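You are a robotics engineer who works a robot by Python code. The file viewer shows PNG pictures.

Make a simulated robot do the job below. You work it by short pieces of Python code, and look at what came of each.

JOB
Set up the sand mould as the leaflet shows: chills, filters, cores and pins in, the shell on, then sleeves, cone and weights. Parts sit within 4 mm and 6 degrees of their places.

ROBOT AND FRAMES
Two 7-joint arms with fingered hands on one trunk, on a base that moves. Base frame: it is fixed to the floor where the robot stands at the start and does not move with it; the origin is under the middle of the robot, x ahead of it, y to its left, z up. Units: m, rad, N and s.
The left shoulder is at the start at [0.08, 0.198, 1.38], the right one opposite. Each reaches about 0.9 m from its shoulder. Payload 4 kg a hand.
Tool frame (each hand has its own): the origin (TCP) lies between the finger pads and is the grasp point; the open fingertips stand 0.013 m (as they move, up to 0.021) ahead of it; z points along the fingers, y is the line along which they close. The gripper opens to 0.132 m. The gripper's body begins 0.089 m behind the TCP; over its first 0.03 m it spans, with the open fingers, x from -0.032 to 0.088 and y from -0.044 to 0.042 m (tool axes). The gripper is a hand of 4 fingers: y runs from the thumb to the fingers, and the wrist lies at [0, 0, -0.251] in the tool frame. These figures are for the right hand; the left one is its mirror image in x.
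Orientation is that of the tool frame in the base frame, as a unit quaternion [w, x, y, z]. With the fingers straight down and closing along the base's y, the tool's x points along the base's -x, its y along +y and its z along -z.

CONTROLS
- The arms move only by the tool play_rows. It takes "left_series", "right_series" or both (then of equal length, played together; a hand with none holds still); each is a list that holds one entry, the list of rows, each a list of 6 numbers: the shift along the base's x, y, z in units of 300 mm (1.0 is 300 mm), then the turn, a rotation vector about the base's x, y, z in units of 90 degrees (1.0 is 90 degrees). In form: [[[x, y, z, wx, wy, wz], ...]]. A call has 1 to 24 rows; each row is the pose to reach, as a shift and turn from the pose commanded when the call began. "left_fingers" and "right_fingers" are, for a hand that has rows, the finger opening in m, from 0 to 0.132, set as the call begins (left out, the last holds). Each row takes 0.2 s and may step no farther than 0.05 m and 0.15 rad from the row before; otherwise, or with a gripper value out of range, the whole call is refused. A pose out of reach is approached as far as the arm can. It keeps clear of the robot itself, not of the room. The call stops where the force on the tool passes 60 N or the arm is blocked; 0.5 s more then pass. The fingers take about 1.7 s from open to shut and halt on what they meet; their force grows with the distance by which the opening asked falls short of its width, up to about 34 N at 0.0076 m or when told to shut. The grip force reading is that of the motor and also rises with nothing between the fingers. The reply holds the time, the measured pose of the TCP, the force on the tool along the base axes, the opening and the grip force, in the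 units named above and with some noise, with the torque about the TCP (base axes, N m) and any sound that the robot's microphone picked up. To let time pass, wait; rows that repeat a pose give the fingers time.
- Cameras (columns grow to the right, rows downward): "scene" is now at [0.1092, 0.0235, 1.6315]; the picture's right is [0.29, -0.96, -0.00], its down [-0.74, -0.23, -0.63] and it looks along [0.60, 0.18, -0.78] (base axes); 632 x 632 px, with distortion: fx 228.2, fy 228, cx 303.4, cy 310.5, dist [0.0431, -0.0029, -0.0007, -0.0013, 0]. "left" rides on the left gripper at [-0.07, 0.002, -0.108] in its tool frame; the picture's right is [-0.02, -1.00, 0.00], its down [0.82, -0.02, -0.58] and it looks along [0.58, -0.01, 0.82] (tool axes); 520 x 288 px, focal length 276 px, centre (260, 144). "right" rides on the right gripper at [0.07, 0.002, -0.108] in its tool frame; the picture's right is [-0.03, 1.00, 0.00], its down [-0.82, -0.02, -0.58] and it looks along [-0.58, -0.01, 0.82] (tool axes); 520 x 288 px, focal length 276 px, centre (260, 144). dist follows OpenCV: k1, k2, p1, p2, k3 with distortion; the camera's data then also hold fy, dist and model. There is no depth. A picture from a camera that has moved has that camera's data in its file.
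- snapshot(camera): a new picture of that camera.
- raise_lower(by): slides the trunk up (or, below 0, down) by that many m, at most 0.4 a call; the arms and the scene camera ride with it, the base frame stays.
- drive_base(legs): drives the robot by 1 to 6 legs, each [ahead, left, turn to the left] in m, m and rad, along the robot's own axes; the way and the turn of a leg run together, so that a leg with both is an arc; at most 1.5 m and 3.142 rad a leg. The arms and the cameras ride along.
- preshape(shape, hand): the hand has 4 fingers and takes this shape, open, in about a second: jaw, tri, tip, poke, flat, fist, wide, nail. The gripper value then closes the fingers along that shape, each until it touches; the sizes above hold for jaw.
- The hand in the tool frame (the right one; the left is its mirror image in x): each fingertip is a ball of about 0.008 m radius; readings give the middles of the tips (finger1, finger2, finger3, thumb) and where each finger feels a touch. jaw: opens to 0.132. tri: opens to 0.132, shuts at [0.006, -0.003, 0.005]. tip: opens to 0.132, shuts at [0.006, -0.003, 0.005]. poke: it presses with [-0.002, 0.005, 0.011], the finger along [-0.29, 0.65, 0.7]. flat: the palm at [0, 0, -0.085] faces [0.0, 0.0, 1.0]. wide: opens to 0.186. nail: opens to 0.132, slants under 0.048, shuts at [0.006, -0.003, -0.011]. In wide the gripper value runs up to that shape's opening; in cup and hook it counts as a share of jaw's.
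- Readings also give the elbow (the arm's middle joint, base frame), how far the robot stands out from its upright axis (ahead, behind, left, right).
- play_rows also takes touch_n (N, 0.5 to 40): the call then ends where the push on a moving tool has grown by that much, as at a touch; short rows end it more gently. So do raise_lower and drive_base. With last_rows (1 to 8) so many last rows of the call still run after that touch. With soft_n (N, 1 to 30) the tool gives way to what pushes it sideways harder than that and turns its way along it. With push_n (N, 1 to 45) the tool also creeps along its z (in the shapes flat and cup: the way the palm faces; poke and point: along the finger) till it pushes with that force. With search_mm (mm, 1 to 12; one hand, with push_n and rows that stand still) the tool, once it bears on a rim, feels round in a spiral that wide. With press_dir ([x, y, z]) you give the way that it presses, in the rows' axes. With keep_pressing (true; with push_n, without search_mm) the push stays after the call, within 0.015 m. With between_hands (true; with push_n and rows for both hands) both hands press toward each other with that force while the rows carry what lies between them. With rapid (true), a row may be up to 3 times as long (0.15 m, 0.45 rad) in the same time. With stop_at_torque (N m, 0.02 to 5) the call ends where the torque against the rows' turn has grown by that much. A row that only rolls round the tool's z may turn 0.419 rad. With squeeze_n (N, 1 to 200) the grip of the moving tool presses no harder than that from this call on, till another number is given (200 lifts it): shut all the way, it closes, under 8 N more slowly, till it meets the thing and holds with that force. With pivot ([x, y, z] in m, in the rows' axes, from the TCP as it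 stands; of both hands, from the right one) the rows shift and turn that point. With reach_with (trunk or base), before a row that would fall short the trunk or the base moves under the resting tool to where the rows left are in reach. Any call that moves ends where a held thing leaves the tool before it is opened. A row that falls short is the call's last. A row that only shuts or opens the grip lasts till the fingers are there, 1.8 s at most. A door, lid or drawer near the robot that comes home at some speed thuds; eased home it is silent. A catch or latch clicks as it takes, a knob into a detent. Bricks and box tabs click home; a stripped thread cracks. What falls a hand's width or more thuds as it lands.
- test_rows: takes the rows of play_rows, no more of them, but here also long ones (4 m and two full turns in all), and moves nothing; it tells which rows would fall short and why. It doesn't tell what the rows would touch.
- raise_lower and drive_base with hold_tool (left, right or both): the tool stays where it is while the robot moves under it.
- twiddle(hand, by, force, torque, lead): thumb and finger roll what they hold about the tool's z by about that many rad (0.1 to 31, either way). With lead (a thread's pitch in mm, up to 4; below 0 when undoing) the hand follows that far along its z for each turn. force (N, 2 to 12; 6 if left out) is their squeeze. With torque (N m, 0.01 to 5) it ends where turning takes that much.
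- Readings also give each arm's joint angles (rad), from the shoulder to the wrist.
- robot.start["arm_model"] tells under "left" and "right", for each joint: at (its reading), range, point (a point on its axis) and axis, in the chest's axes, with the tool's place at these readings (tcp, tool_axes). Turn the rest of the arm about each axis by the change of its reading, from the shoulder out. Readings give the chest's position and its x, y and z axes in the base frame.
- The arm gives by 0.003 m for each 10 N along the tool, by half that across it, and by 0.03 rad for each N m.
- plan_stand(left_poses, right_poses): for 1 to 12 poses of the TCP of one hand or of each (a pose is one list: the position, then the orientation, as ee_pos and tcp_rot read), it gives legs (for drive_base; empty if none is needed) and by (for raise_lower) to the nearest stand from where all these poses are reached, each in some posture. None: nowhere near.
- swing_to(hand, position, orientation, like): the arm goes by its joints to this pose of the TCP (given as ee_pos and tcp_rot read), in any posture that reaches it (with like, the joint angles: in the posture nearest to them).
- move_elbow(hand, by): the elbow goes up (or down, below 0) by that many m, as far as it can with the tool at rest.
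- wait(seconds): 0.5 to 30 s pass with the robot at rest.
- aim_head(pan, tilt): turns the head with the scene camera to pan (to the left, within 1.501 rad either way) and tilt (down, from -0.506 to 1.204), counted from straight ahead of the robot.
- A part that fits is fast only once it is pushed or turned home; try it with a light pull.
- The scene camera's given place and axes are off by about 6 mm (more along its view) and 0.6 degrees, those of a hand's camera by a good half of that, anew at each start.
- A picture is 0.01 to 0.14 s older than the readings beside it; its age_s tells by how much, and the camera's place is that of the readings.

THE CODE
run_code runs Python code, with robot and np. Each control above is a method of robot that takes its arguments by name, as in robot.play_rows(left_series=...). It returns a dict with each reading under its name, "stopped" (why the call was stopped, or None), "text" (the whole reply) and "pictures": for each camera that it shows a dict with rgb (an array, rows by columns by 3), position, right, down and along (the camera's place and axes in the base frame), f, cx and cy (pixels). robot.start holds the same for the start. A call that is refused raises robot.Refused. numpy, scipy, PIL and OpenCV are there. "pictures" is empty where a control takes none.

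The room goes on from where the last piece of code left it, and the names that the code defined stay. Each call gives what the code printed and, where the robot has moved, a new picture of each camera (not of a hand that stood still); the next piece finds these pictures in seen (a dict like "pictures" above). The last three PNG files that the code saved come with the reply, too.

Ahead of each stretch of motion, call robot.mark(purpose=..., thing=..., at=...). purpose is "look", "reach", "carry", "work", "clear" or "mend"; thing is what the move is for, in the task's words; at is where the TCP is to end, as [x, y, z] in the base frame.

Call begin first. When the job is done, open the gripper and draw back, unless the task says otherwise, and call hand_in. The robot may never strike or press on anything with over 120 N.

Request:
begin()

```text
The code runs in /workdir/runs/start0.
t: 0.0
left_ee_pos: [0.4876, 0.272, 1.0397]
left_tcp_rot: [0.002, 0.001, 1.0, 0.001]
left_force: [-0.2, 0.2, -0.8]
left_ft_torque: [-0.03, 0.01, -0.02]
left_gripper_width: 0.1319
left_finger_force: 0.1
left_shape: jaw
left_fingertips: [[-0.0184, 0.0737, 0.0048], [0.0181, 0.0738, 0.0053], [0.0179, -0.0741, 0.0052], [-0.0178, -0.074, 0.0051]]
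left_joint angles: [0.182, -0.319, 1.571, 0.731, 1.075, -2.615, 2.464]
left_elbow: [0.1944, 0.2209, 1.2061]
right_ee_pos: [0.4085, -0.2098, 1.0383]
right_tcp_rot: [0.0, -0.001, 1.0, -0.001]
right_force: [0.2, 0.4, 0.0]
right_ft_torque: [0.0, -0.03, 0.03]
right_gripper_width: 0.1322
right_finger_force: 0.1
right_shape: jaw
right_fingertips: [[0.0177, 0.0741, 0.0043], [-0.018, 0.0741, 0.0048], [-0.0182, -0.075, 0.0049], [0.0181, -0.0739, 0.0049]]
right_joint angles: [0.038, -0.738, 1.635, 1.166, 1.847, 2.861, 0.237]
right_elbow: [0.1222, -0.202, 1.1797]
trunk travel left (down, up): [-0.79, 0.05]
robot x, y, heading: [-0.0001, -0.0022, 0.003]
stands out: [0.582, 0.275, 0.356, 0.293]
chest position: [0.0024, -0.001, 1.3813]
chest axes: [[1.0, 0.0, -0.0016], [0.0, 1.0, -0.0002], [0.0016, 0.0002, 1.0]]
head pan, tilt: [0.295, 0.887]
at 0 s; pictures: scene, right, left
```

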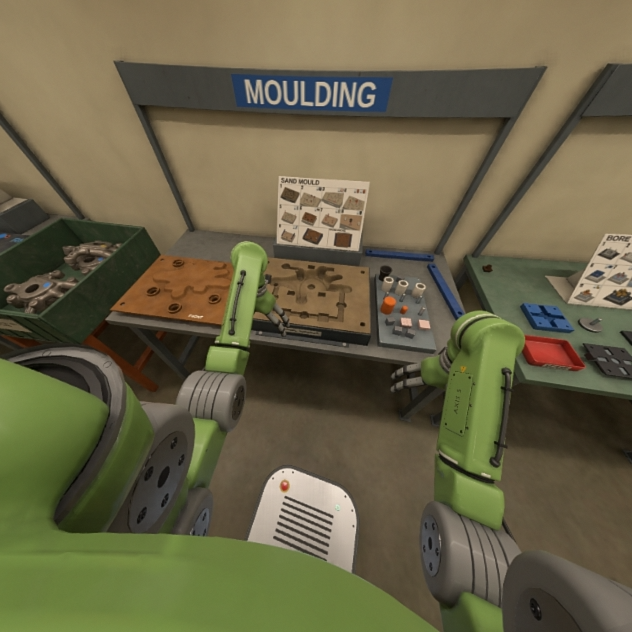

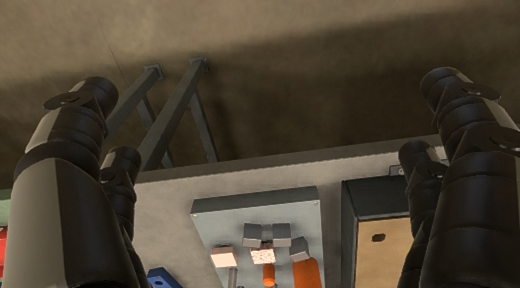

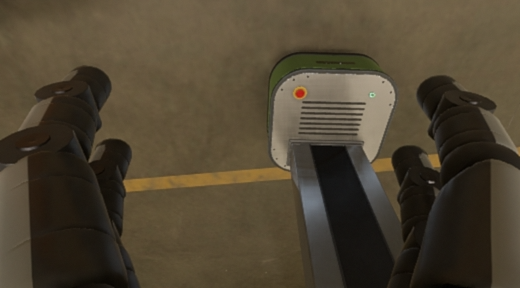

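```python
import numpy as np, cv2, json
from PIL import Image
print(robot.start.keys())
for k,v in robot.start['pictures'].items():
    print(k,{a:(b if a!='rgb' else b.shape) for a,b in v.items()})
print(robot.start['arm_model'])
s=robot.start['pictures']['scene']['rgb']
def crop(img,x0,y0,x1,y1,sc,name):
    c=img[y0:y1,x0:x1]
    c=cv2.resize(c,None,fx=sc,fy=sc,interpolation=cv2.INTER_CUBIC)
    Image.fromarray(c).save(name)
crop(s,265,165,385,265,9,'a.png')
crop(s,90,230,480,380,4,'b.png')
```

```text
dict_keys(['stopped', 'text', 't', 'left_ee_pos', 'left_tcp_rot', 'left_force', 'left_ft_torque', 'left_gripper_width', 'left_finger_force', 'left_shape', 'left_fingertips', 'left_joint angles', 'left_elbow', 'right_ee_pos', 'right_tcp_rot', 'right_force', 'right_ft_torque', 'right_gripper_width', 'right_finger_force', 'right_shape', 'right_fingertips', 'right_joint angles', 'right_elbow', 'trunk travel left (down, up)', 'robot x, y, heading', 'stands out', 'chest position', 'chest axes', 'head pan, tilt', 'pictures', 'arm_model'])
scene {'position': array([0.1092, 0.0235, 1.6315]), 'right': array([ 2.907e-01, -9.568e-01, -3.000e-04]), 'down': array([-0.7427, -0.2254, -0.6305]), 'along': array([ 0.6032,  0.1835, -0.7762]), 'f': 228.2, 'cx': 303.4, 'cy': 310.5, 'fy': 228.0, 'dist': array([ 0.0431, -0.0029, -0.0007, -0.0013,  0.    ]), 'model': 'radial', 'age_s': 0.037, 'rgb': (632, 632, 3)}
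right {'position': array([ 0.3384, -0.2087,  1.1471]), 'right': array([ 2.590e-02,  9.997e-01, -5.000e-04]), 'down': array([ 0.8159, -0.0209,  0.5778]), 'along': array([ 0.5776, -0.0154, -0.8162]), 'f': 276.2, 'cx': 260.0, 'cy': 144.0, 'age_s': 0.047, 'rgb': (288, 520, 3)}
left {'position': array([0.5592, 0.2734, 1.1466]), 'right': array([ 0.0254, -0.9997, -0.0019]), 'down': array([-0.817 , -0.0219,  0.5763]), 'along': array([-0.5761, -0.0131, -0.8173]), 'f': 276.2, 'cx': 260.0, 'cy': 144.0, 'age_s': 0.034, 'rgb': (288, 520, 3)}
{'left': {'at': [0.18099, -0.31887, 1.57097, 0.73094, 1.07477, -2.61468, 2.46458], 'range': [[-1.8675, 1.8675], [-1.15192, 2.16421], [-0.45379, 1.65806], [0.03491, 2.56563], [-2.86234, 2.86234], [-2.86234, 2.86234], [-3.00197, 3.00197]], 'point': [[0.0776, 0.1973, 0.1003], [0.0777, 0.1973, 0.0003], [0.0262, 0.1879, -0.1593], [0.1942, 0.2186, -0.1774], [0.2964, 0.2373, -0.1711], [0.4833, 0.2715, -0.0877], [0.4836, 0.2716, -0.1577]], 'axis': [[-0.0016, -0.0002, 1.0], [0.18, -0.9837, 0.0001], [0.18, -0.9837, 0.0001], [0.18, -0.9837, 0.0001], [-0.9006, -0.1648, -0.4021], [-0.6775, -0.5429, 0.4962], [-0.0042, -0.002, 1.0]], 'slides': [False, False, False, False, False, False, False], 'tcp': [0.4843, 0.272, -0.339], 'tool_axes': [[-1.0, 0.0008, -0.0042], [0.0008, 1.0, 0.002], [0.0042, 0.002, -1.0]]}, 'right': {'at': [0.03822, -0.73845, 1.6352, 1.16518, 1.84708, 2.86025, 0.23824], 'range': [[-1.8675, 1.8675], [-1.15192, 2.16421], [-0.45379, 1.65806], [0.03491, 2.56563], [-2.86234, 2.86234], [-2.86234, 2.86234], [-3.00197, 3.00197]], 'point': [[0.0776, -0.1978, 0.1003], [0.0777, -0.1977, 0.0002], [-0.035, -0.1934, -0.1241], [0.1187, -0.1993, -0.2006], [0.2217, -0.2032, -0.1861], [0.4043, -0.2102, -0.088], [0.4046, -0.2102, -0.158]], 'axis': [[0.0016, 0.0002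, -1.0], [-0.0382, -0.9993, -0.0002], [-0.0382, -0.9993, -0.0002], [-0.0382, -0.9993, -0.0002], [0.8804, -0.0338, 0.4729], [0.8431, 0.2043, -0.4974], [0.0032, 0.0004, -1.0]], 'slides': [False, False, False, False, False, False, False], 'tcp': [0.4051, -0.2101, -0.3394], 'tool_axes': [[-1.0, 0.0003, -0.0031], [0.0003, 1.0, 0.0004], [0.0032, 0.0004, -1.0]]}}
at 0 s; pictures: a.png, b.png
```

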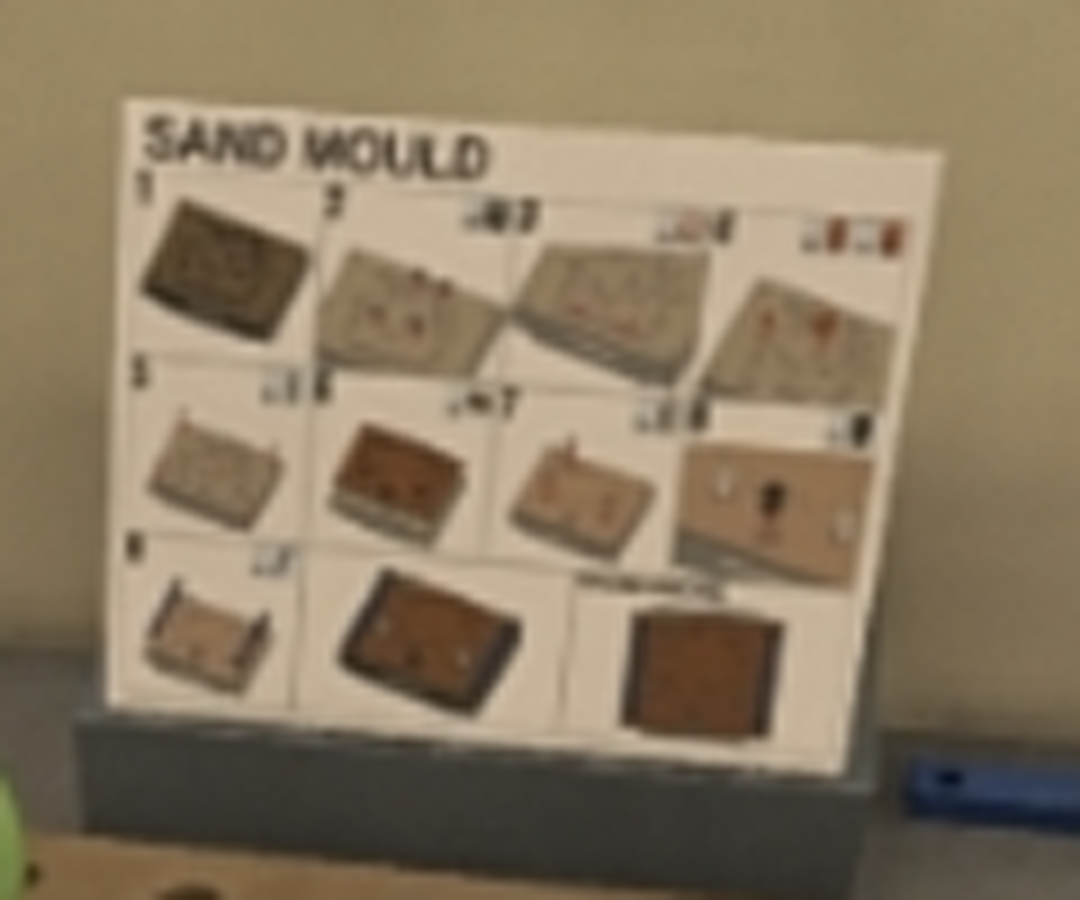

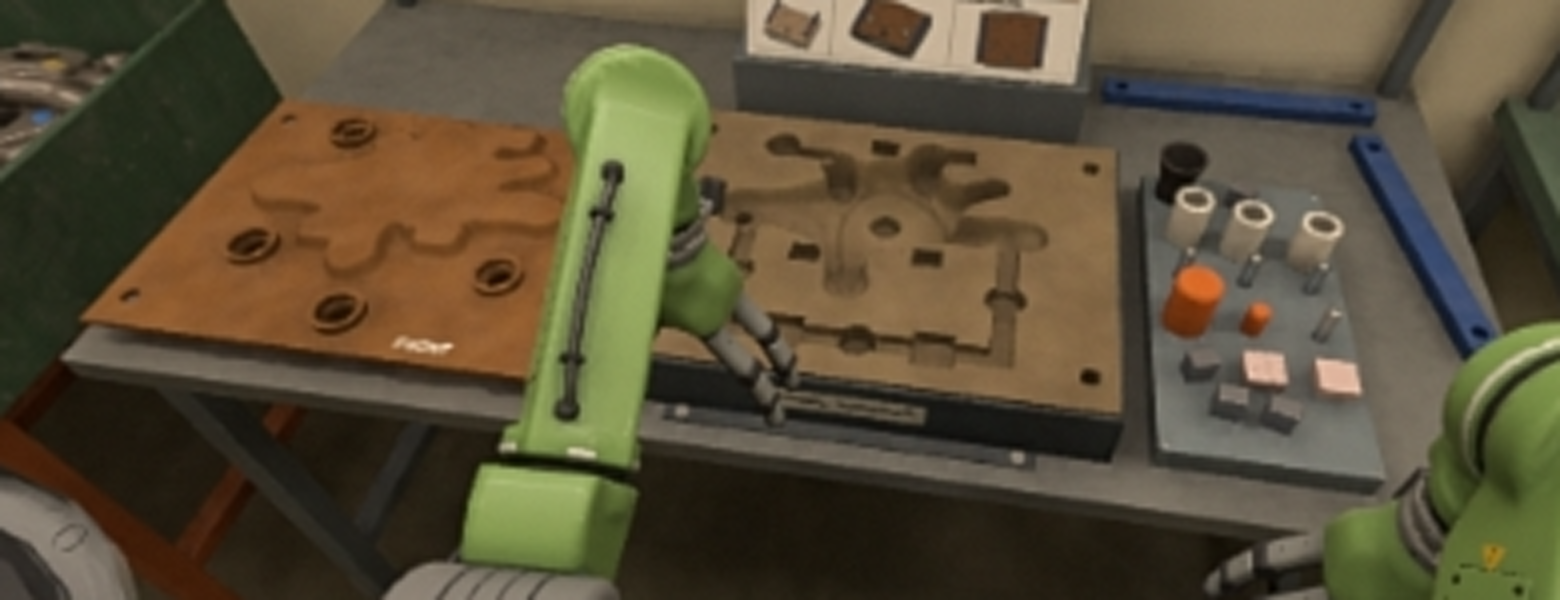

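```python
def ray(c,u,v):
    fx=c['f']; fy=c.get('fy',fx)
    if 'dist' in c and c['dist'] is not None:
        K=np.array([[fx,0,c['cx']],[0,fy,c['cy']],[0,0,1.]])
        p=cv2.undistortPointsIter(np.array([[[u,v]]],float),K,np.array(c['dist'],float),None,None,(3,100,1e-10))[0,0]
    else: p=np.array([(u-c['cx'])/fx,(v-c['cy'])/fy])
    d=np.array(c['right'])*p[0]+np.array(c['down'])*p[1]+np.array(c['along'])
    return d/np.linalg.norm(d)
def onz(c,u,v,z):
    d=ray(c,u,v); o=np.array(c['position']); return o+d*(z-o[2])/d[2]
def proj(c,P):
    P=np.atleast_2d(np.array(P,float))-np.array(c['position'])
    x=P@np.array(c['right']);y=P@np.array(c['down']);z=P@np.array(c['along'])
    x=x/z;y=y/z
    if 'dist' in c and c['dist'] is not None:
        k1,k2,p1,p2,k3=c['dist']; r2=x*x+y*y; k=1+k1*r2+k2*r2**2+k3*r2**3
        x,y=x*k+2*p1*x*y+p2*(r2+2*x*x), y*k+p1*(r2+2*y*y)+2*p2*x*y
    return np.stack([x*c['f']+c['cx'],y*c.get('fy',c['f'])+c['cy']],1)
def tri(obs):
    A=np.zeros((3,3));b=np.zeros(3)
    for c,u,v in obs:
        d=ray(c,u,v);M=np.eye(3)-np.outer(d,d);A+=M;b+=M@np.array(c['position'])
    P=np.linalg.solve(A,b)
    return P,[np.round(proj(c,P)[0]-[u,v],1) for c,u,v in obs]
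np.set_printoptions(precision=4,suppress=True,linewidth=160)
def avg(cam,n=8):
    ims=[];c=None
    for i in range(n):
        r=robot.snapshot(camera=cam); c=r['pictures'][cam]; ims.append(c['rgb'].astype(np.float32))
    c=dict(c); c['rgb']=np.clip(np.mean(ims,0),0,255).astype(np.uint8); c['f32']=np.mean(ims,0)
    return c
def zoom(c,x0,y0,x1,y1,sc,name,step=10,gain=1.0):
    img=c['rgb'] if isinstance(c,dict) else c
    if isinstance(c,dict) and 'f32' in c: img=c['f32']
    H,W=img.shape[:2]
    x0=max(0,int(x0));y0=max(0,int(y0));x1=min(W,int(x1));y1=min(H,int(y1))
    z=cv2.resize(img[y0:y1,x0:x1].astype(np.float32),None,fx=sc,fy=sc,interpolation=cv2.INTER_CUBIC)
    z=np.clip(z*gain,0,255).astype(np.uint8).copy()
    if step:
        for x in range((x0//step+1)*step,x1,step):
            X=int((x-x0+0.5)*sc); cv2.line(z,(X,0),(X,8),(255,255,0),1); cv2.putText(z,str(x),(X-12,20),0,0.4,(255,255,0),1)
        for y in range((y0//step+1)*step,y1,step):
            Y=int((y-y0+0.5)*sc); cv2.line(z,(0,Y),(8,Y),(255,255,0),1); cv2.putText(z,str(y),(10,Y+4),0,0.4,(255,255,0),1)
    Image.fromarray(z).save(name); return z
S0=avg('scene'); R0=avg('right')
print(robot.snapshot(camera='left').keys())
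zoom(S0,350,240,480,370,8,'a.png')
zoom(R0,130,140,450,288,4,'b.png')
zoom(S0,270,170,380,260,10,'c.png',step=0)
```

```text
dict_keys(['stopped', 'text', 'taken', 'pictures'])
at 0 s; pictures: a.png, b.png, c.png
```

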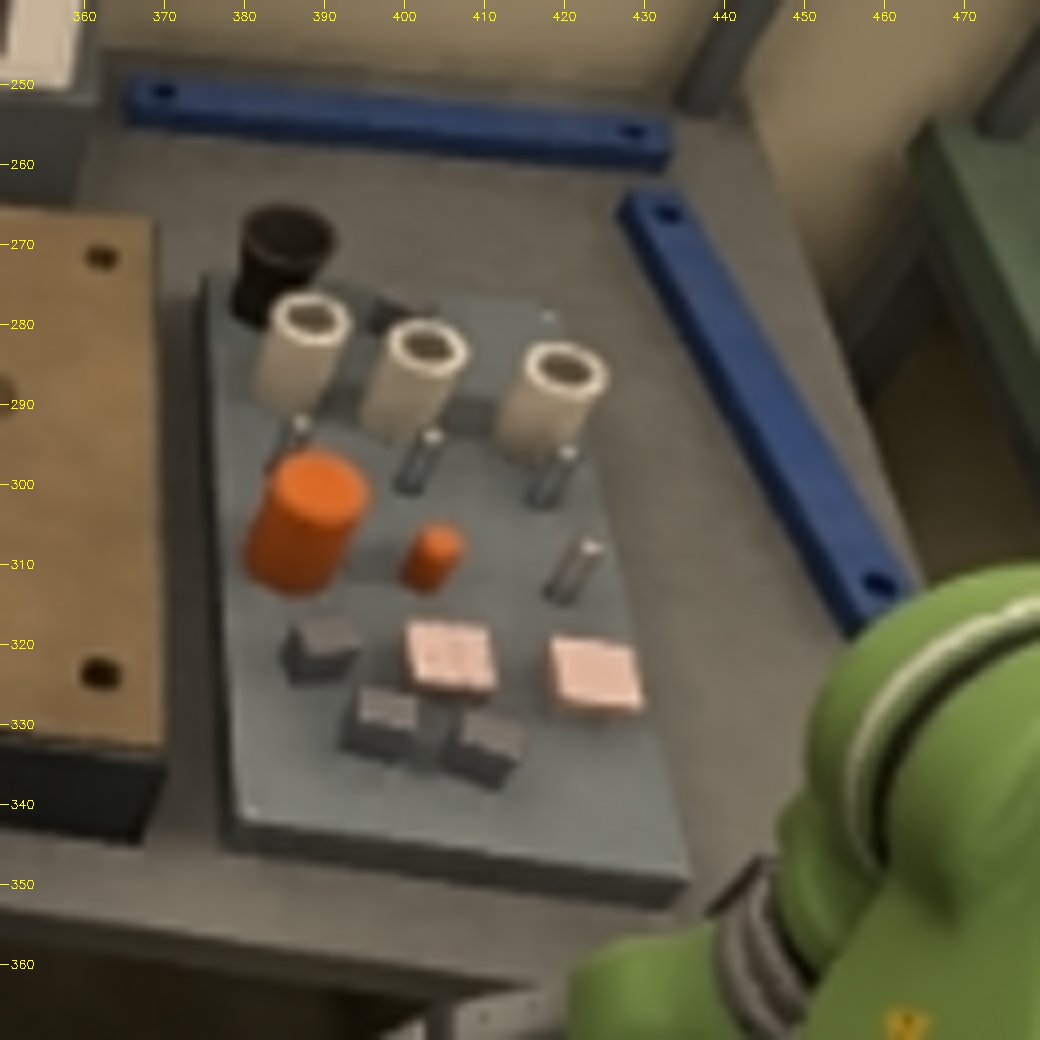

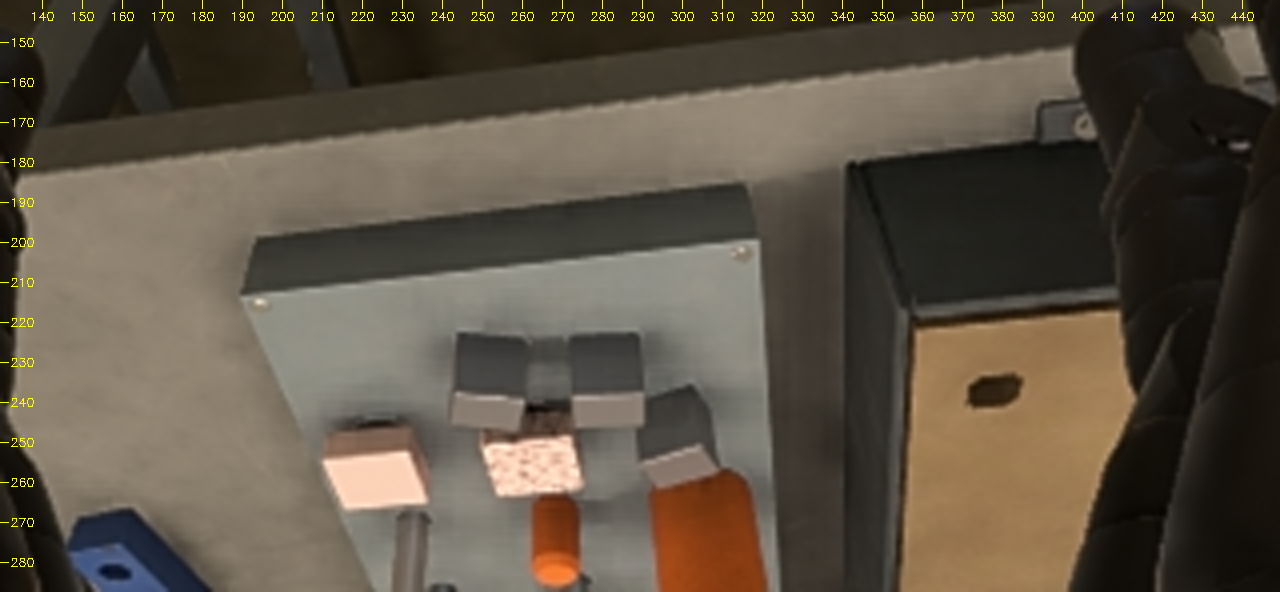

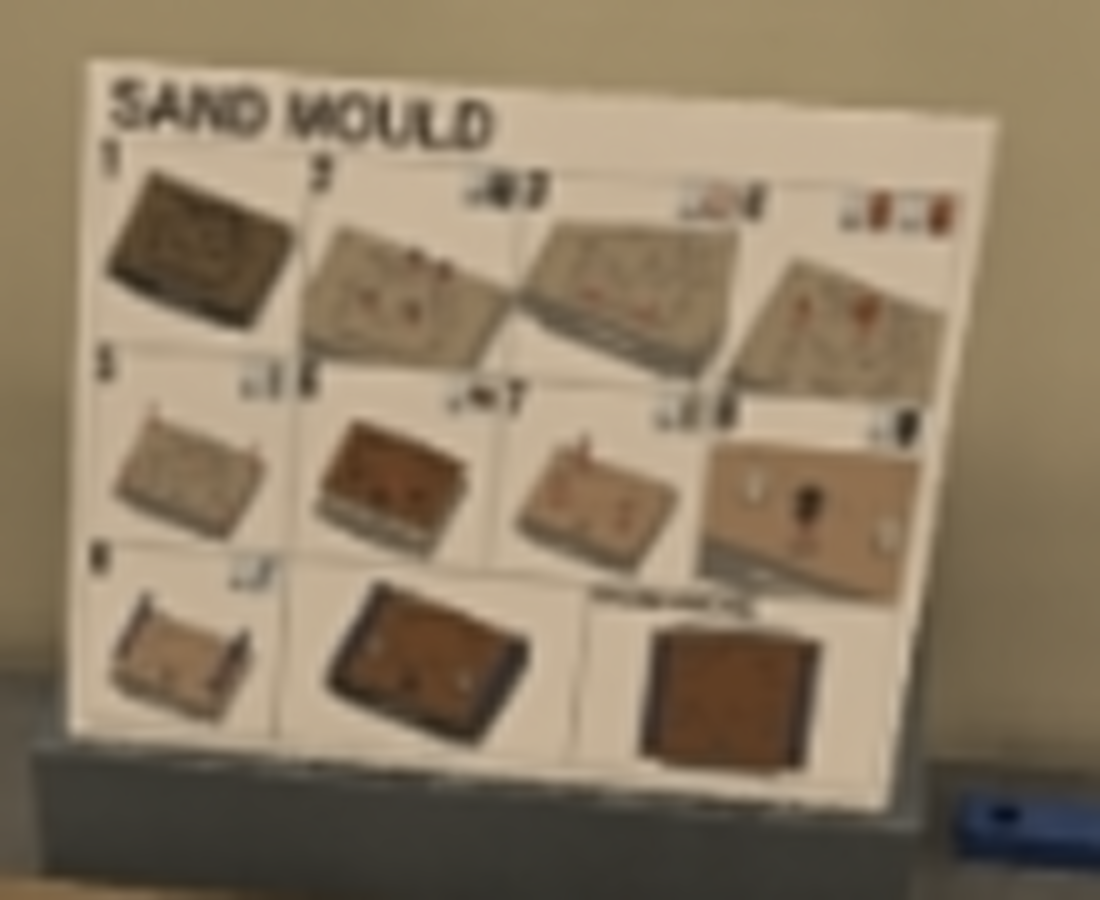

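```python
for n,a,b in [('screw',(381,340.8),(315,202.7)),('trayFR',(435.5,349.5),(190,213)),('trayFRbot',(433.3,353.5),(193.5,198.5)),('hole',(362,323.7),(378,237)),('mouldFR',(370,333),(357,219)),('mouldFRbot',(367,345),(341,180)),('whole',(459.3,312.3),(158,282.3)),('score',(404.3,307.5),(268.5,281.5)),('filt',(424,323.5),(223.5,260)),('filt2',(406,321.5),(262.5,256))]:
    print(n,*tri([(S0,*a),(R0,*b)]))
zoom(S0,100,230,380,370,5,'a.png')
zoom(S0,0,0,632,632,2,'b.png',step=50)
```

```text
screw [ 0.6575 -0.1319  0.8526] [array([ 0.3, -0.3]), array([ 0.5, -0.9])]
trayFR [ 0.6736 -0.3279  0.857 ] [array([-0.3,  0. ]), array([-0.5,  0.2])]
trayFRbot [ 0.6707 -0.329   0.8304] [array([-0.8,  0.1]), array([-1.6,  0.9])]
hole [ 0.6853 -0.045   0.8959] [array([ 0.3, -0.2]), array([ 0.5, -0.9])]
mouldFR [ 0.6528 -0.0802  0.8904] [array([ 0., -0.]), array([ 0.1, -0.1])]
mouldFRbot [ 0.6451 -0.0859  0.8168] [array([ 0.2, -0.2]), array([ 0.3, -0.7])]
whole [ 0.9151 -0.4438  0.8366] [array([-0.5, -0. ]), array([-0.9,  0.2])]
score [ 0.8332 -0.2057  0.881 ] [array([ 0.2, -0.1]), array([ 0.3, -0.3])]
filt [ 0.7728 -0.2832  0.8757] [array([-0.1,  0. ]), array([-0.3,  0.2])]
filt2 [ 0.7636 -0.2155  0.8747] [array([ 0., -0.]), array([ 0.1, -0.1])]
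at 0 s; pictures: a.png, b.png
```

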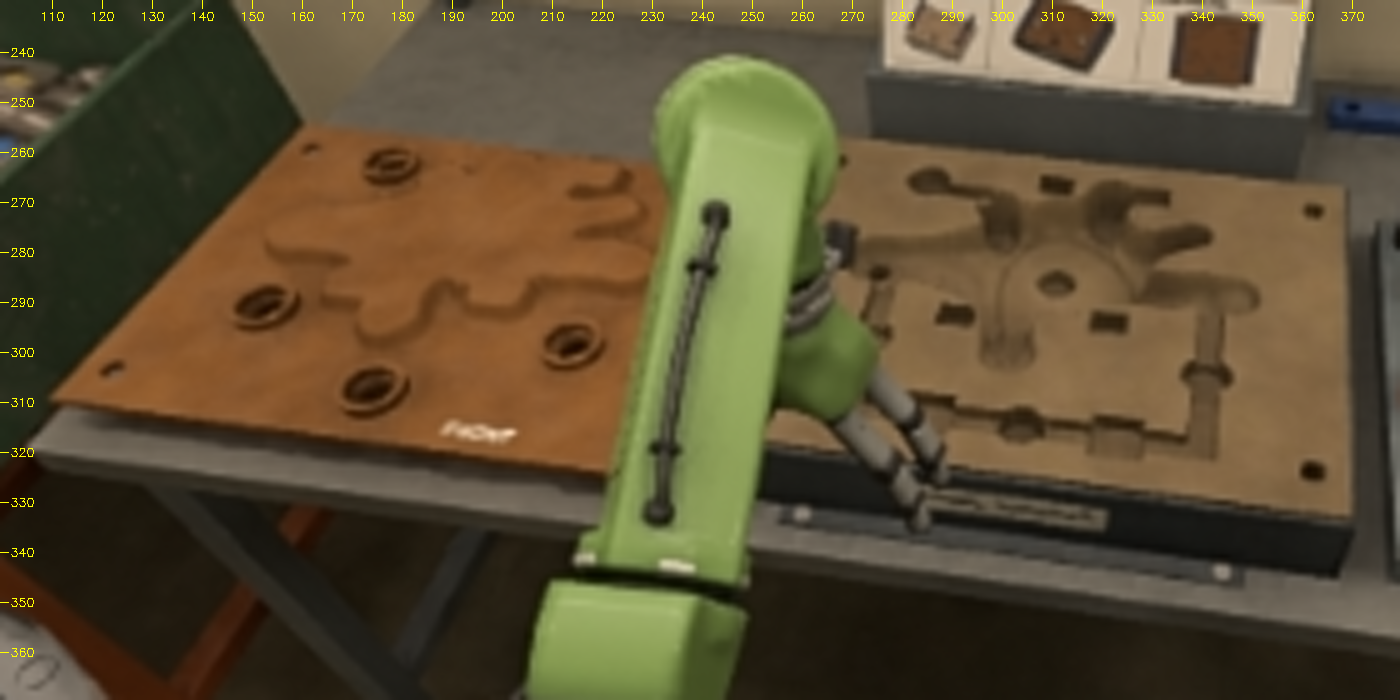

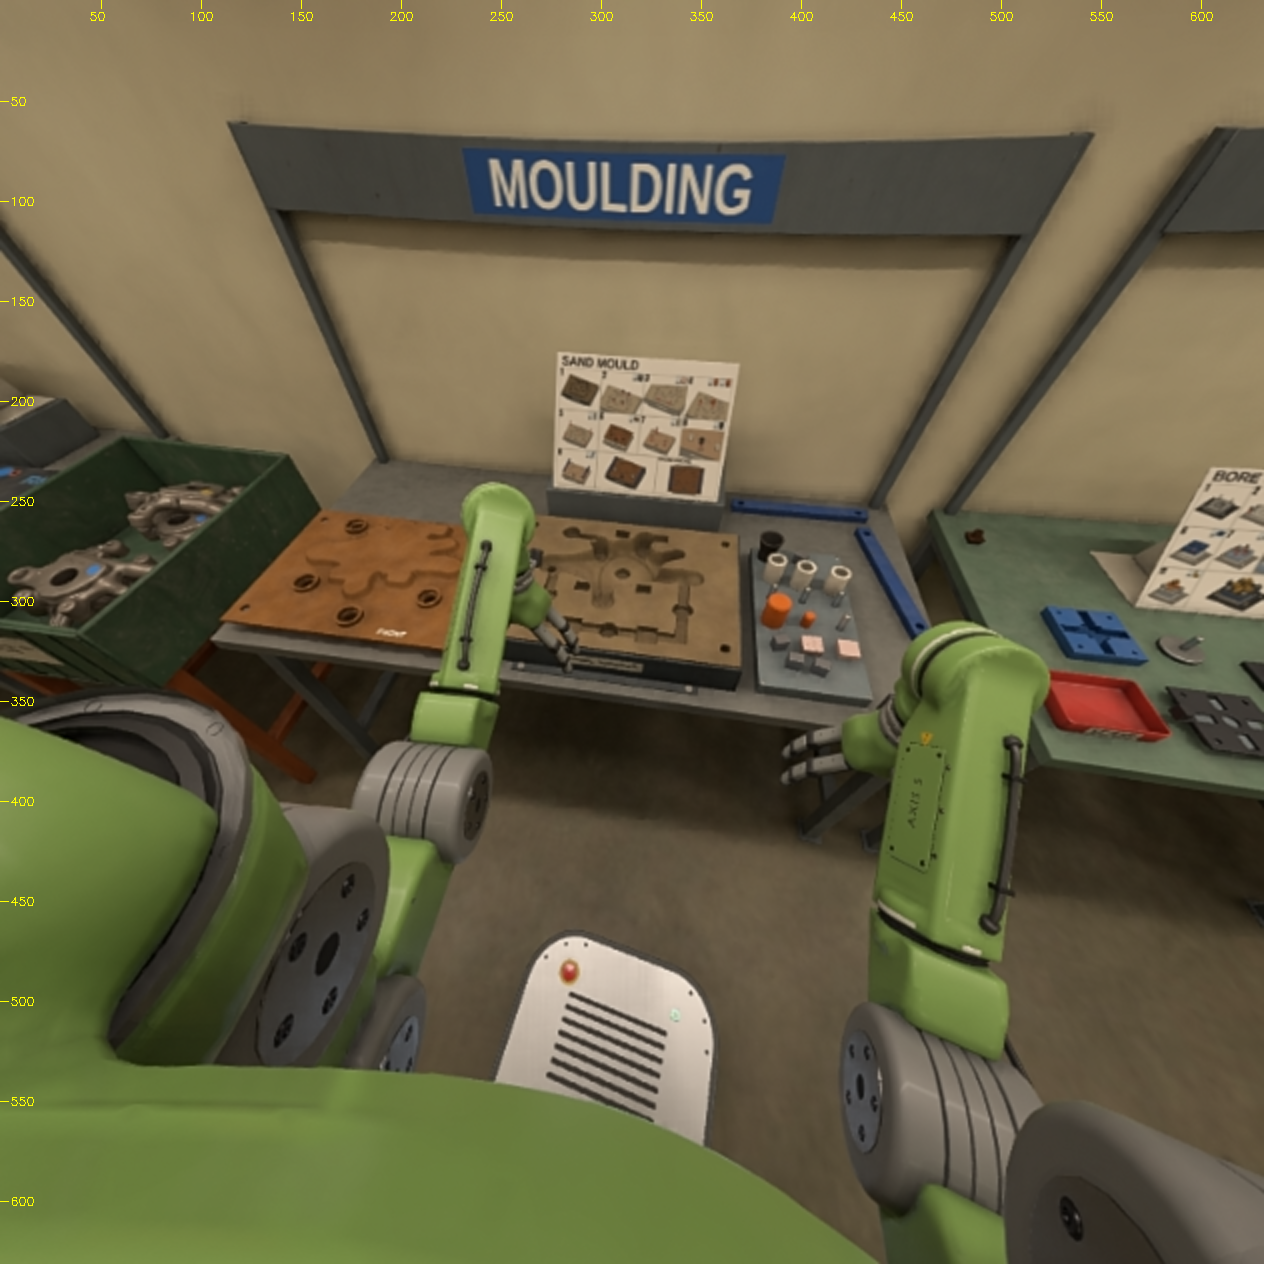

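```python
def ortho(c,z,x0,x1,y0,y1,res,name=None,grid=0.05,gain=1.0):
    xs=np.arange(x1,x0,-res); ys=np.arange(y1,y0,-res)
    Y,X=np.meshgrid(ys,xs)
    P=np.stack([X.ravel(),Y.ravel(),np.full(X.size,z)],1)
    uv=proj(c,P).astype(np.float32)
    bad=((P-c['position'])@np.array(c['along']))<=0.01
    uv[bad]=-100
    img=c['f32'] if 'f32' in c else c['rgb'].astype(np.float32)
    o=cv2.remap(img,uv[:,0].reshape(X.shape),uv[:,1].reshape(X.shape),cv2.INTER_CUBIC)
    o=np.clip(o*gain,0,255).astype(np.uint8).copy()
    if grid:
        for x in np.arange(np.ceil(x0/grid)*grid,x1,grid):
            r=int(round((x1-x)/res)); cv2.line(o,(0,r),(10,r),(255,255,0),1); cv2.putText(o,'%.3f'%x if grid<0.01 else '%.2f'%x,(12,r+4),0,0.4,(255,255,0),1)
        for y in np.arange(np.ceil(y0/grid)*grid,y1,grid):
            r=int(round((y1-y)/res)); cv2.line(o,(r,0),(r,10),(255,255,0),1); cv2.putText(o,'%.3f'%y if grid<0.01 else '%.2f'%y,(r-16,22),0,0.4,(255,255,0),1)
    if name: Image.fromarray(o).save(name)
    return o
ortho(S0,0.893,0.45,1.35,-0.6,1.2,0.0012,'a.png',grid=0.1)
ortho(S0,0.82,0.45,1.45,-0.7,1.3,0.0013,'b.png',grid=0.1);
```

```text
at 0 s; pictures: a.png, b.png
```

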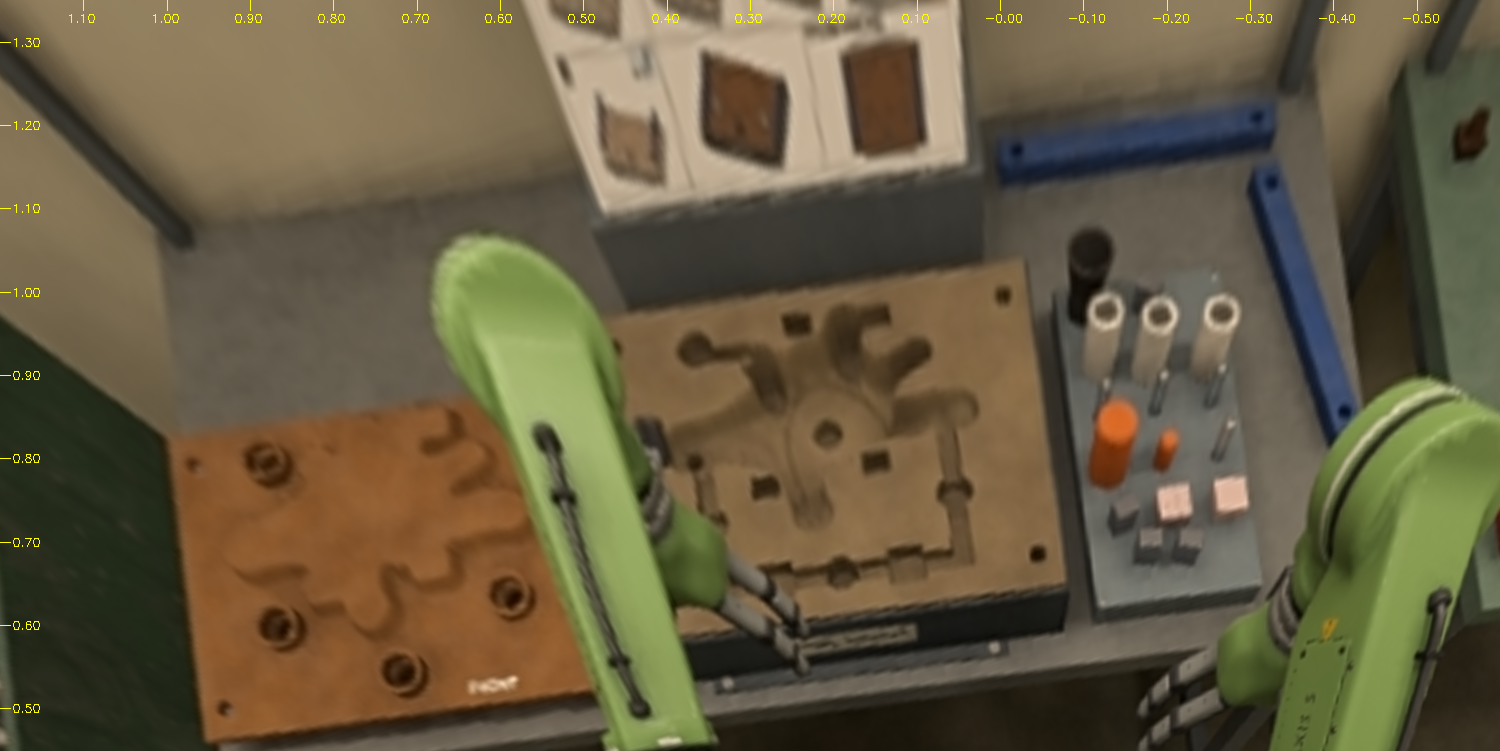

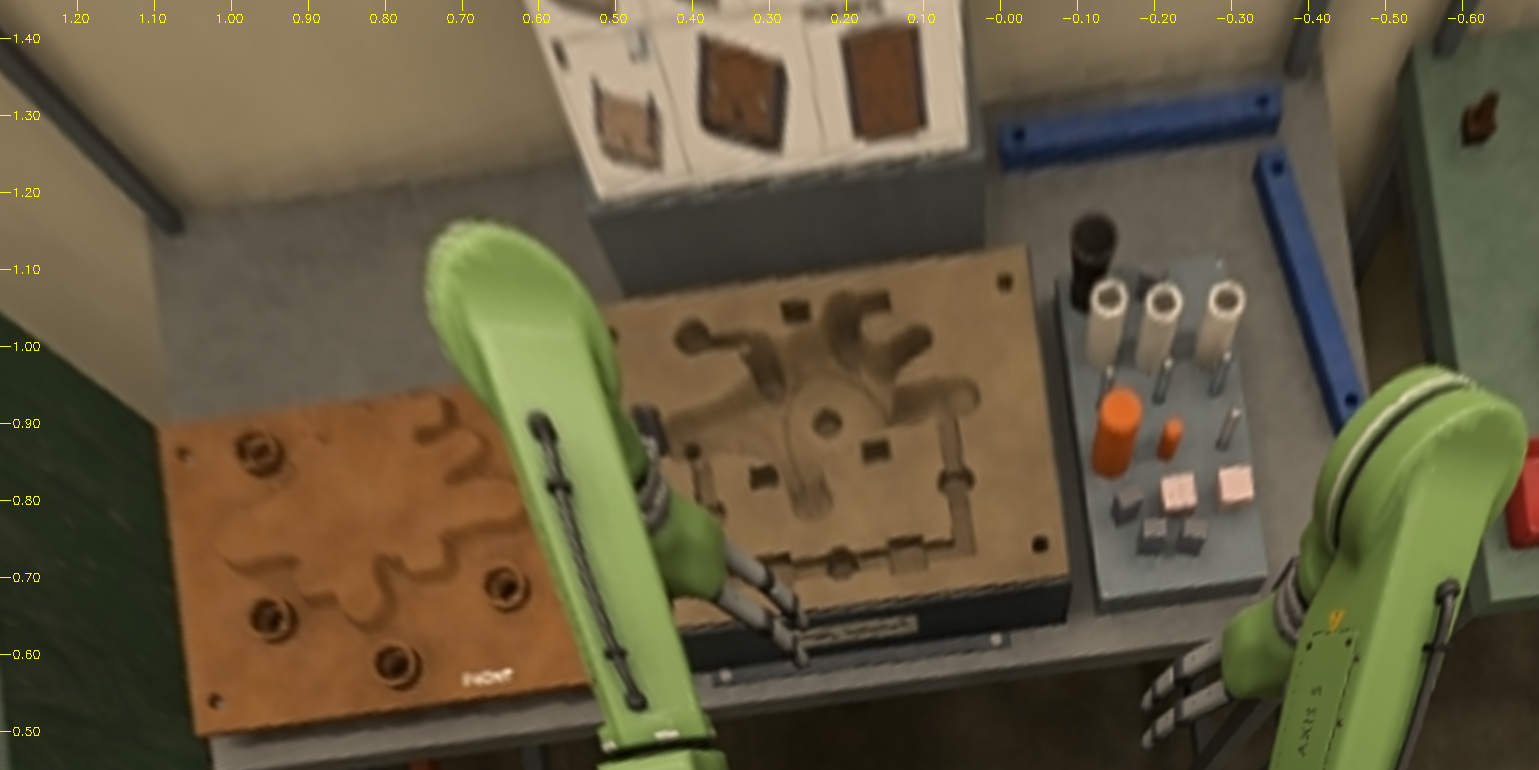

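```python
from scipy.spatial.transform import Rotation as Rot, Slerp
from scipy.optimize import least_squares
AM=robot.start['arm_model']
def fk(hand,q,pts=False):
    m=AM[hand]; R=np.eye(3); t=np.zeros(3); P=[]
    for i in range(7):
        a=np.array(m['axis'][i]);a=a/np.linalg.norm(a);p=np.array(m['point'][i])
        P.append(R@p+t)
        Ri=Rot.from_rotvec(a*(q[i]-m['at'][i])).as_matrix()
        t=R@(p-Ri@p)+t; R=R@Ri
    T=R@np.array(m['tcp'])+t; Q=R@np.array(m['tool_axes']).T
    return (T,Q,np.array(P)) if pts else (T,Q)
def ik(hand,p,Rm,q0=None):
    m=AM[hand]; lo,hi=np.array(m['range']).T
    if q0 is None:q0=np.array(m['at'])
    q0=np.clip(q0,lo+1e-3,hi-1e-3)
    def f(q):
        T,Q=fk(hand,q); return np.r_[T-p,0.2*Rot.from_matrix(Q@Rm.T).as_rotvec(),1e-4*(q-q0)]
    s=least_squares(f,q0,bounds=(lo,hi)); return s.x,np.linalg.norm(s.fun[:6])
DOWN=np.diag([-1.,1,-1])
def Rz(a): return Rot.from_rotvec([0,0,a]).as_matrix()
for dz in [-0.48,-0.40,-0.32]:
    out=[]
    for r in [0.1,0.15,0.2,0.25,0.3,0.4,0.5,0.55,0.58,0.6,0.62,0.64]:
        q,e=ik('right',np.array([0.0776+r,-0.198,dz]),DOWN); out.append('%.2f:%.3f'%(r,e))
    print(dz,out)
for yaw in range(-180,181,30):
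    q,e=ik('right',np.array([0.5,-0.198,-0.45]),Rz(np.radians(yaw))@DOWN); print(yaw,q,round(e,4))
```

```text
-0.48 ['0.10:0.000', '0.15:0.000', '0.20:0.000', '0.25:0.000', '0.30:0.000', '0.40:0.000', '0.50:0.000', '0.55:0.000', '0.58:0.000', '0.60:0.000', '0.62:0.009', '0.64:0.021']
-0.4 ['0.10:0.000', '0.15:0.000', '0.20:0.000', '0.25:0.000', '0.30:0.000', '0.40:0.000', '0.50:0.000', '0.55:0.000', '0.58:0.000', '0.60:0.000', '0.62:0.000', '0.64:0.006']
-0.32 ['0.10:0.036', '0.15:0.033', '0.20:0.028', '0.25:0.010', '0.30:0.012', '0.40:0.000', '0.50:0.000', '0.55:0.000', '0.58:0.000', '0.60:0.000', '0.62:0.000', '0.64:0.000']
-180 [ 0.0901  0.303  -0.0008  1.7534  1.8702  2.8623  3.002 ] 0.0745
-150 [0.0007 0.1562 0.2965 1.5727 1.9553 2.742  3.002 ] 0.0
-120 [ 0.0008 -0.0188  0.6566  1.3202  2.1045  2.5666  2.6275] 0.0
-90 [ 0.0009 -0.0785  0.7855  1.2185  2.16    2.4961  2.1593] 0.0
-60 [ 0.0009 -0.1163  0.87    1.1481  2.1963  2.4481  1.672 ] 0.0
-30 [ 0.0008 -0.1565  0.9633  1.0666  2.236   2.3936  1.1881] 0.0
0 [ 0.0008 -0.1859  1.0346  1.0015  2.266   2.3508  0.6946] 0.0
30 [ 0.0007 -0.213   1.1032  0.9361  2.2947  2.3088  0.1997] 0.0
60 [ 0.0006 -0.2373  1.1684  0.8716  2.3216  2.2681 -0.2969] 0.0
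90 [ 0.0006 -0.2586  1.2293  0.8087  2.3465  2.2292 -0.7955] 0.0
120 [ 0.0005 -0.2649  1.2477  0.7893  2.354   2.2174 -1.3116] 0.0
150 [ 0.0006 -0.2924  1.3384  0.6888  2.3907  2.1573 -1.7985] 0.0
180 [ 0.0901  0.303  -0.0008  1.7534  1.8702  2.8623  3.002 ] 0.0745
at 0 s; pictures: none, as the robot has not moved
```

```python
st=dict(robot.start)
def q2R(q): return Rot.from_quat([q[1],q[2],q[3],q[0]]).as_matrix()
def R2q(R):
    x,y,z,w=Rot.from_matrix(R).as_quat(); return [float(w),float(x),float(y),float(z)]
def upd(r):
    for k,v in r.items():
        if k!='pictures': st[k]=v
    return r
def pose(h): return np.array(st[h+'_ee_pos'],float),q2R(st[h+'_tcp_rot'])
def brief(h,r=None):
    p,R=pose(h)
    print(h,'t',st['t'],'p',p,'z',R[:,2],'yaw %.1f'%np.degrees(np.arctan2(-R[1,0],-R[0,0])),'F',st[h+'_force'],'T',st[h+'_ft_torque'],'w',st[h+'_gripper_width'],'gf',st[h+'_finger_force'],'stop',st['stopped'])
def mkrows(p0,R0,poses):
    return [[*map(float,(p-p0)/0.3),*map(float,Rot.from_matrix(R@R0.T).as_rotvec()/(np.pi/2))] for p,R in poses]
def smooth_path(p0,R0,wps,vmax=0.04,wmax=0.13,rad=0.04,n=None,ease=True):
    # corner-rounded polyline, orientation slerped per leg; eased at both ends
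    P=[np.array(p0,float)]+[np.array(w[0],float) for w in wps]; Rs=[R0]+[w[1] for w in wps]
    L=[max(np.linalg.norm(P[i+1]-P[i])/vmax,Rot.from_matrix(Rs[i+1]@Rs[i].T).magnitude()/wmax,1e-4) for i in range(len(wps))]
    S=np.r_[0,np.cumsum(L)]; sl=Slerp(S,Rot.from_matrix(np.array(Rs)))
    def lin(s): return np.array([np.interp(s,S,[p[k] for p in P]) for k in range(3)])
    def at(s):
        for i in range(1,len(P)-1):
            r=min(rad/vmax,L[i-1]*0.5,L[i]*0.5)
            if abs(s-S[i])<r:
                t=(s-S[i]+r)/(2*r); return (1-t)**2*lin(S[i]-r)+2*t*(1-t)*P[i]+t*t*lin(S[i]+r)
        return lin(s)
    T=S[-1]
    if n is None: n=int(np.ceil(T+(1.5 if ease else 0)))
    n=max(n,1)
    v=np.ones(n)
    if ease and n>=3:
        v[0]=0.55; v[-1]=0.35
        if n>=5: v[-2]=0.7
    s=np.cumsum(v)/v.sum()*T
    return [(at(x),sl(min(x,T)).as_matrix()) for x in s]
def play(h,poses,fingers=None,**kw):
    p0,R0=pose(h)
    a={h+'_series':[mkrows(p0,R0,poses)]}
    if fingers is not None: a[h+'_fingers']=float(fingers)
    return upd(robot.play_rows(**a,**kw))
def go(h,wps,fingers=None,vmax=0.04,wmax=0.13,rad=0.04,n=None,ease=True,**kw):
    p0,R0=pose(h); ps=smooth_path(p0,R0,wps,vmax,wmax,rad,n,ease)
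    while ps:
        k=len(ps) if len(ps)<=24 else (len(ps)+1)//2 if len(ps)<=48 else 24
        r=play(h,ps[:k],fingers,**kw); ps=ps[k:]
        if r['stopped']: break
    brief(h); return r
def test(h,wps):
    p0,R0=pose(h); return robot.test_rows(**{h+'_series':[mkrows(p0,R0,wps)]})['text']
p0,R0_=pose('left')
tgt=np.array([0.24,0.56,1.06])
ps=smooth_path(p0,R0_,[(np.array([0.40,0.45,1.05]),Rz(-np.pi/2*0.98)@DOWN),(tgt,Rz(-np.pi*0.98)@DOWN)],wmax=0.14,rad=0.2)
print(len(ps)); print(test('left',ps))
```

```text
24
every row is in reach
left fingertips at the last pose, as now bent (base frame): [[0.226, 0.485, 1.055], [0.262, 0.487, 1.055], [0.252, 0.635, 1.055], [0.216, 0.633, 1.055]]
at 0 s; pictures: scene
```

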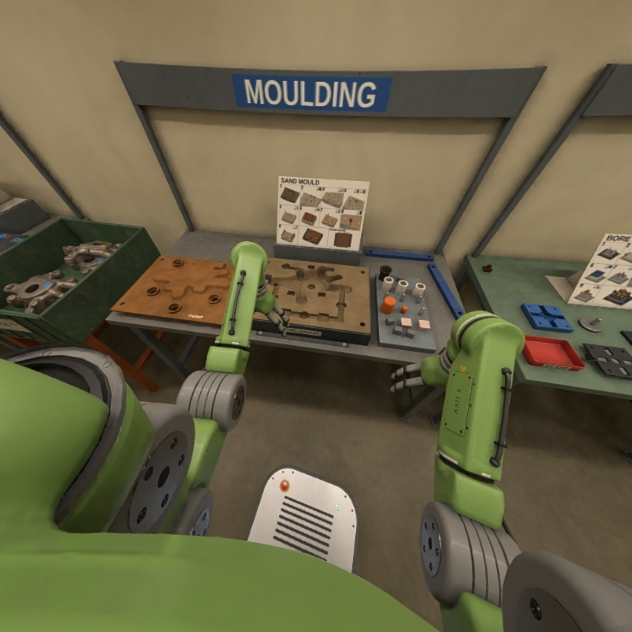

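```python
def play2(pl,pr,fl=None,fr=None,**kw):
    a={}
    for h,ps,f in (('left',pl,fl),('right',pr,fr)):
        p0,R0=pose(h); a[h+'_series']=[mkrows(p0,R0,ps)]
        if f is not None: a[h+'_fingers']=float(f)
    return upd(robot.play_rows(**a,**kw))
pr=smooth_path(*pose('right'),[(np.array([0.27,-0.50,1.06]),DOWN)],n=24)
print(test('right',pr))
robot.mark(purpose='reach',thing='chills on the tray',at=[0.27,-0.50,1.06])
r=play2(ps,pr); print(r['text'])
```

```text
right hand would fall short: row 3, 4, 5, 6, 7, 8, 9, 10, 11, 12, 13, 14, 15, 16, 17, 18, 19, 20, 21, 22, 23, 24 (row 3: the arm would meet the robot's body; short by 0.009 m and 0.0 rad; the last pose is in reach with the trunk moved by 0.05 m; with reach_with the robot looks for a place from which the rows are in reach)
right fingertips at the last pose, as now bent (base frame): [[0.251, -0.426, 1.057], [0.287, -0.426, 1.057], [0.287, -0.574, 1.056], [0.251, -0.574, 1.056]]
t: 1.7
left_ee_pos: [0.4657, 0.3132, 1.0421]
left_tcp_rot: [0.001, 0.172, 0.985, 0.0]
left_force: [0.0, -0.5, 0.1]
left_ft_torque: [0.0, 0.03, 0.03]
left_gripper_width: 0.1319
left_finger_force: 0.1
left_shape: jaw
left_fingertips: [[-0.0184, 0.0737, 0.0048], [0.0181, 0.0738, 0.0053], [0.0179, -0.0741, 0.0052], [-0.0178, -0.074, 0.0051]]
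left_joint angles: [0.291, -0.36, 1.559, 0.817, 1.154, -2.704, 2.087]
left_elbow: [0.1877, 0.2289, 1.1961]
right_ee_pos: [0.3957, -0.234, 1.0415]
right_tcp_rot: [-0.001, -0.001, 1.0, -0.001]
right_force: [0.2, -0.3, -0.7]
right_ft_torque: [0.02, -0.02, 0.0]
right_gripper_width: 0.1322
right_finger_force: 0.2
right_shape: jaw
right_fingertips: [[0.0177, 0.0741, 0.0043], [-0.018, 0.0741, 0.0048], [-0.0182, -0.075, 0.0049], [0.0181, -0.0739, 0.0049]]
right_joint angles: [0.119, -0.808, 1.67, 1.194, 1.861, 2.847, 0.171]
right_elbow: [0.1069, -0.2012, 1.1821]
right hand out of reach, approached as far as the arm can: row 3 (row 3: the arm would meet the robot's body; short by 0.01 m and 0.0 rad)
left joints allow a turn about the tool's z of: [5.236, -0.873]
right joints allow a turn about the tool's z of: [2.793, -3.142]
trunk travel left (down, up): [-0.79, 0.05]
robot x, y, heading: [-0.0001, -0.0022, 0.003]
stands out: [0.56, 0.275, 0.4, 0.318]
chest position: [0.0021, -0.0008, 1.3814]
chest axes: [[1.0, 0.0, -0.0015], [0.0, 1.0, -0.0003], [0.0015, 0.0003, 1.0]]
head pan, tilt: [0.295, 0.887]
at 2 s; pictures: scene, right, left
```

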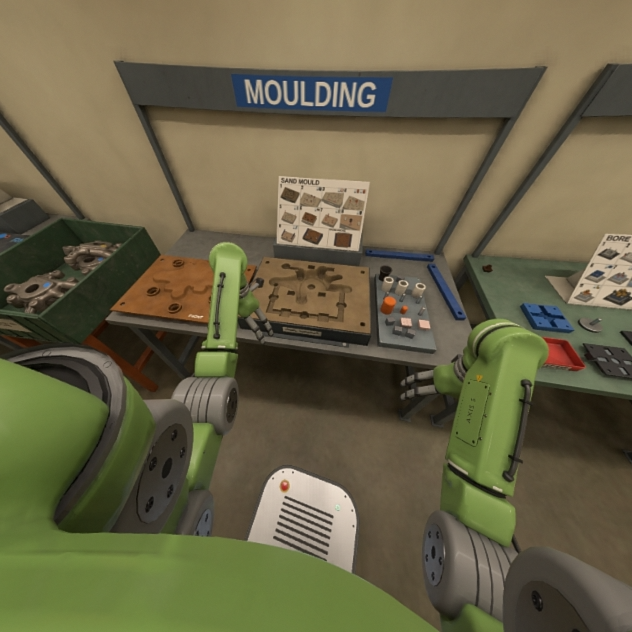

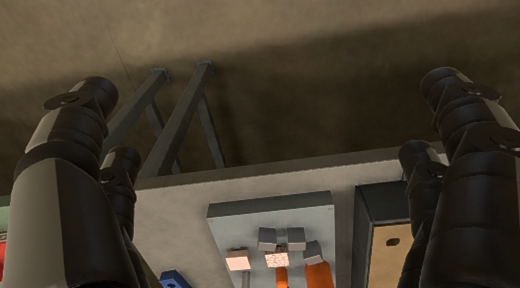

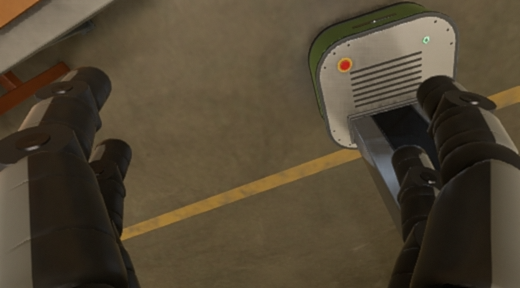

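```python
S1=avg('scene')
def ok(h,wps):
    t=test(h,wps); return t.startswith('every row'),t
sh=np.array([0.08,-0.198])
for ang in [0,-40,40]:
  for z in [0.87,0.92,0.97,1.02]:
    out=[]
    for r in [0.15,0.2,0.25,0.3,0.35,0.55,0.58,0.61]:
        a=np.radians(ang)
        p=np.array([sh[0]+r*np.cos(a),sh[1]+r*np.sin(a),z])
        mid=np.array([sh[0]+0.38*np.cos(a),sh[1]+0.38*np.sin(a),z])
        o,t=ok('right',[(np.array([0.46,-0.2,0.95]),DOWN),(mid,DOWN),(p,DOWN)]); out.append('%.2f%s'%(r,'+' if o else '-'))
    print(ang,z,out)
```

```text
0 0.87 ['0.15+', '0.20+', '0.25+', '0.30+', '0.35+', '0.55+', '0.58+', '0.61-']
0 0.92 ['0.15+', '0.20+', '0.25+', '0.30+', '0.35+', '0.55+', '0.58+', '0.61+']
0 0.97 ['0.15+', '0.20+', '0.25+', '0.30+', '0.35+', '0.55+', '0.58+', '0.61+']
0 1.02 ['0.15-', '0.20-', '0.25+', '0.30+', '0.35+', '0.55+', '0.58+', '0.61+']
-40 0.87 ['0.15-', '0.20-', '0.25-', '0.30+', '0.35+', '0.55+', '0.58+', '0.61-']
-40 0.92 ['0.15-', '0.20-', '0.25-', '0.30+', '0.35+', '0.55+', '0.58+', '0.61+']
-40 0.97 ['0.15-', '0.20-', '0.25-', '0.30-', '0.35+', '0.55+', '0.58+', '0.61+']
-40 1.02 ['0.15-', '0.20-', '0.25-', '0.30-', '0.35+', '0.55+', '0.58+', '0.61+']
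40 0.87 ['0.15+', '0.20+', '0.25+', '0.30+', '0.35+', '0.55+', '0.58+', '0.61-']
40 0.92 ['0.15+', '0.20+', '0.25+', '0.30+', '0.35+', '0.55+', '0.58+', '0.61+']
40 0.97 ['0.15+', '0.20+', '0.25+', '0.30+', '0.35+', '0.55+', '0.58+', '0.61+']
40 1.02 ['0.15-', '0.20-', '0.25+', '0.30+', '0.35+', '0.55+', '0.58+', '0.61+']
at 2 s; pictures: scene
```

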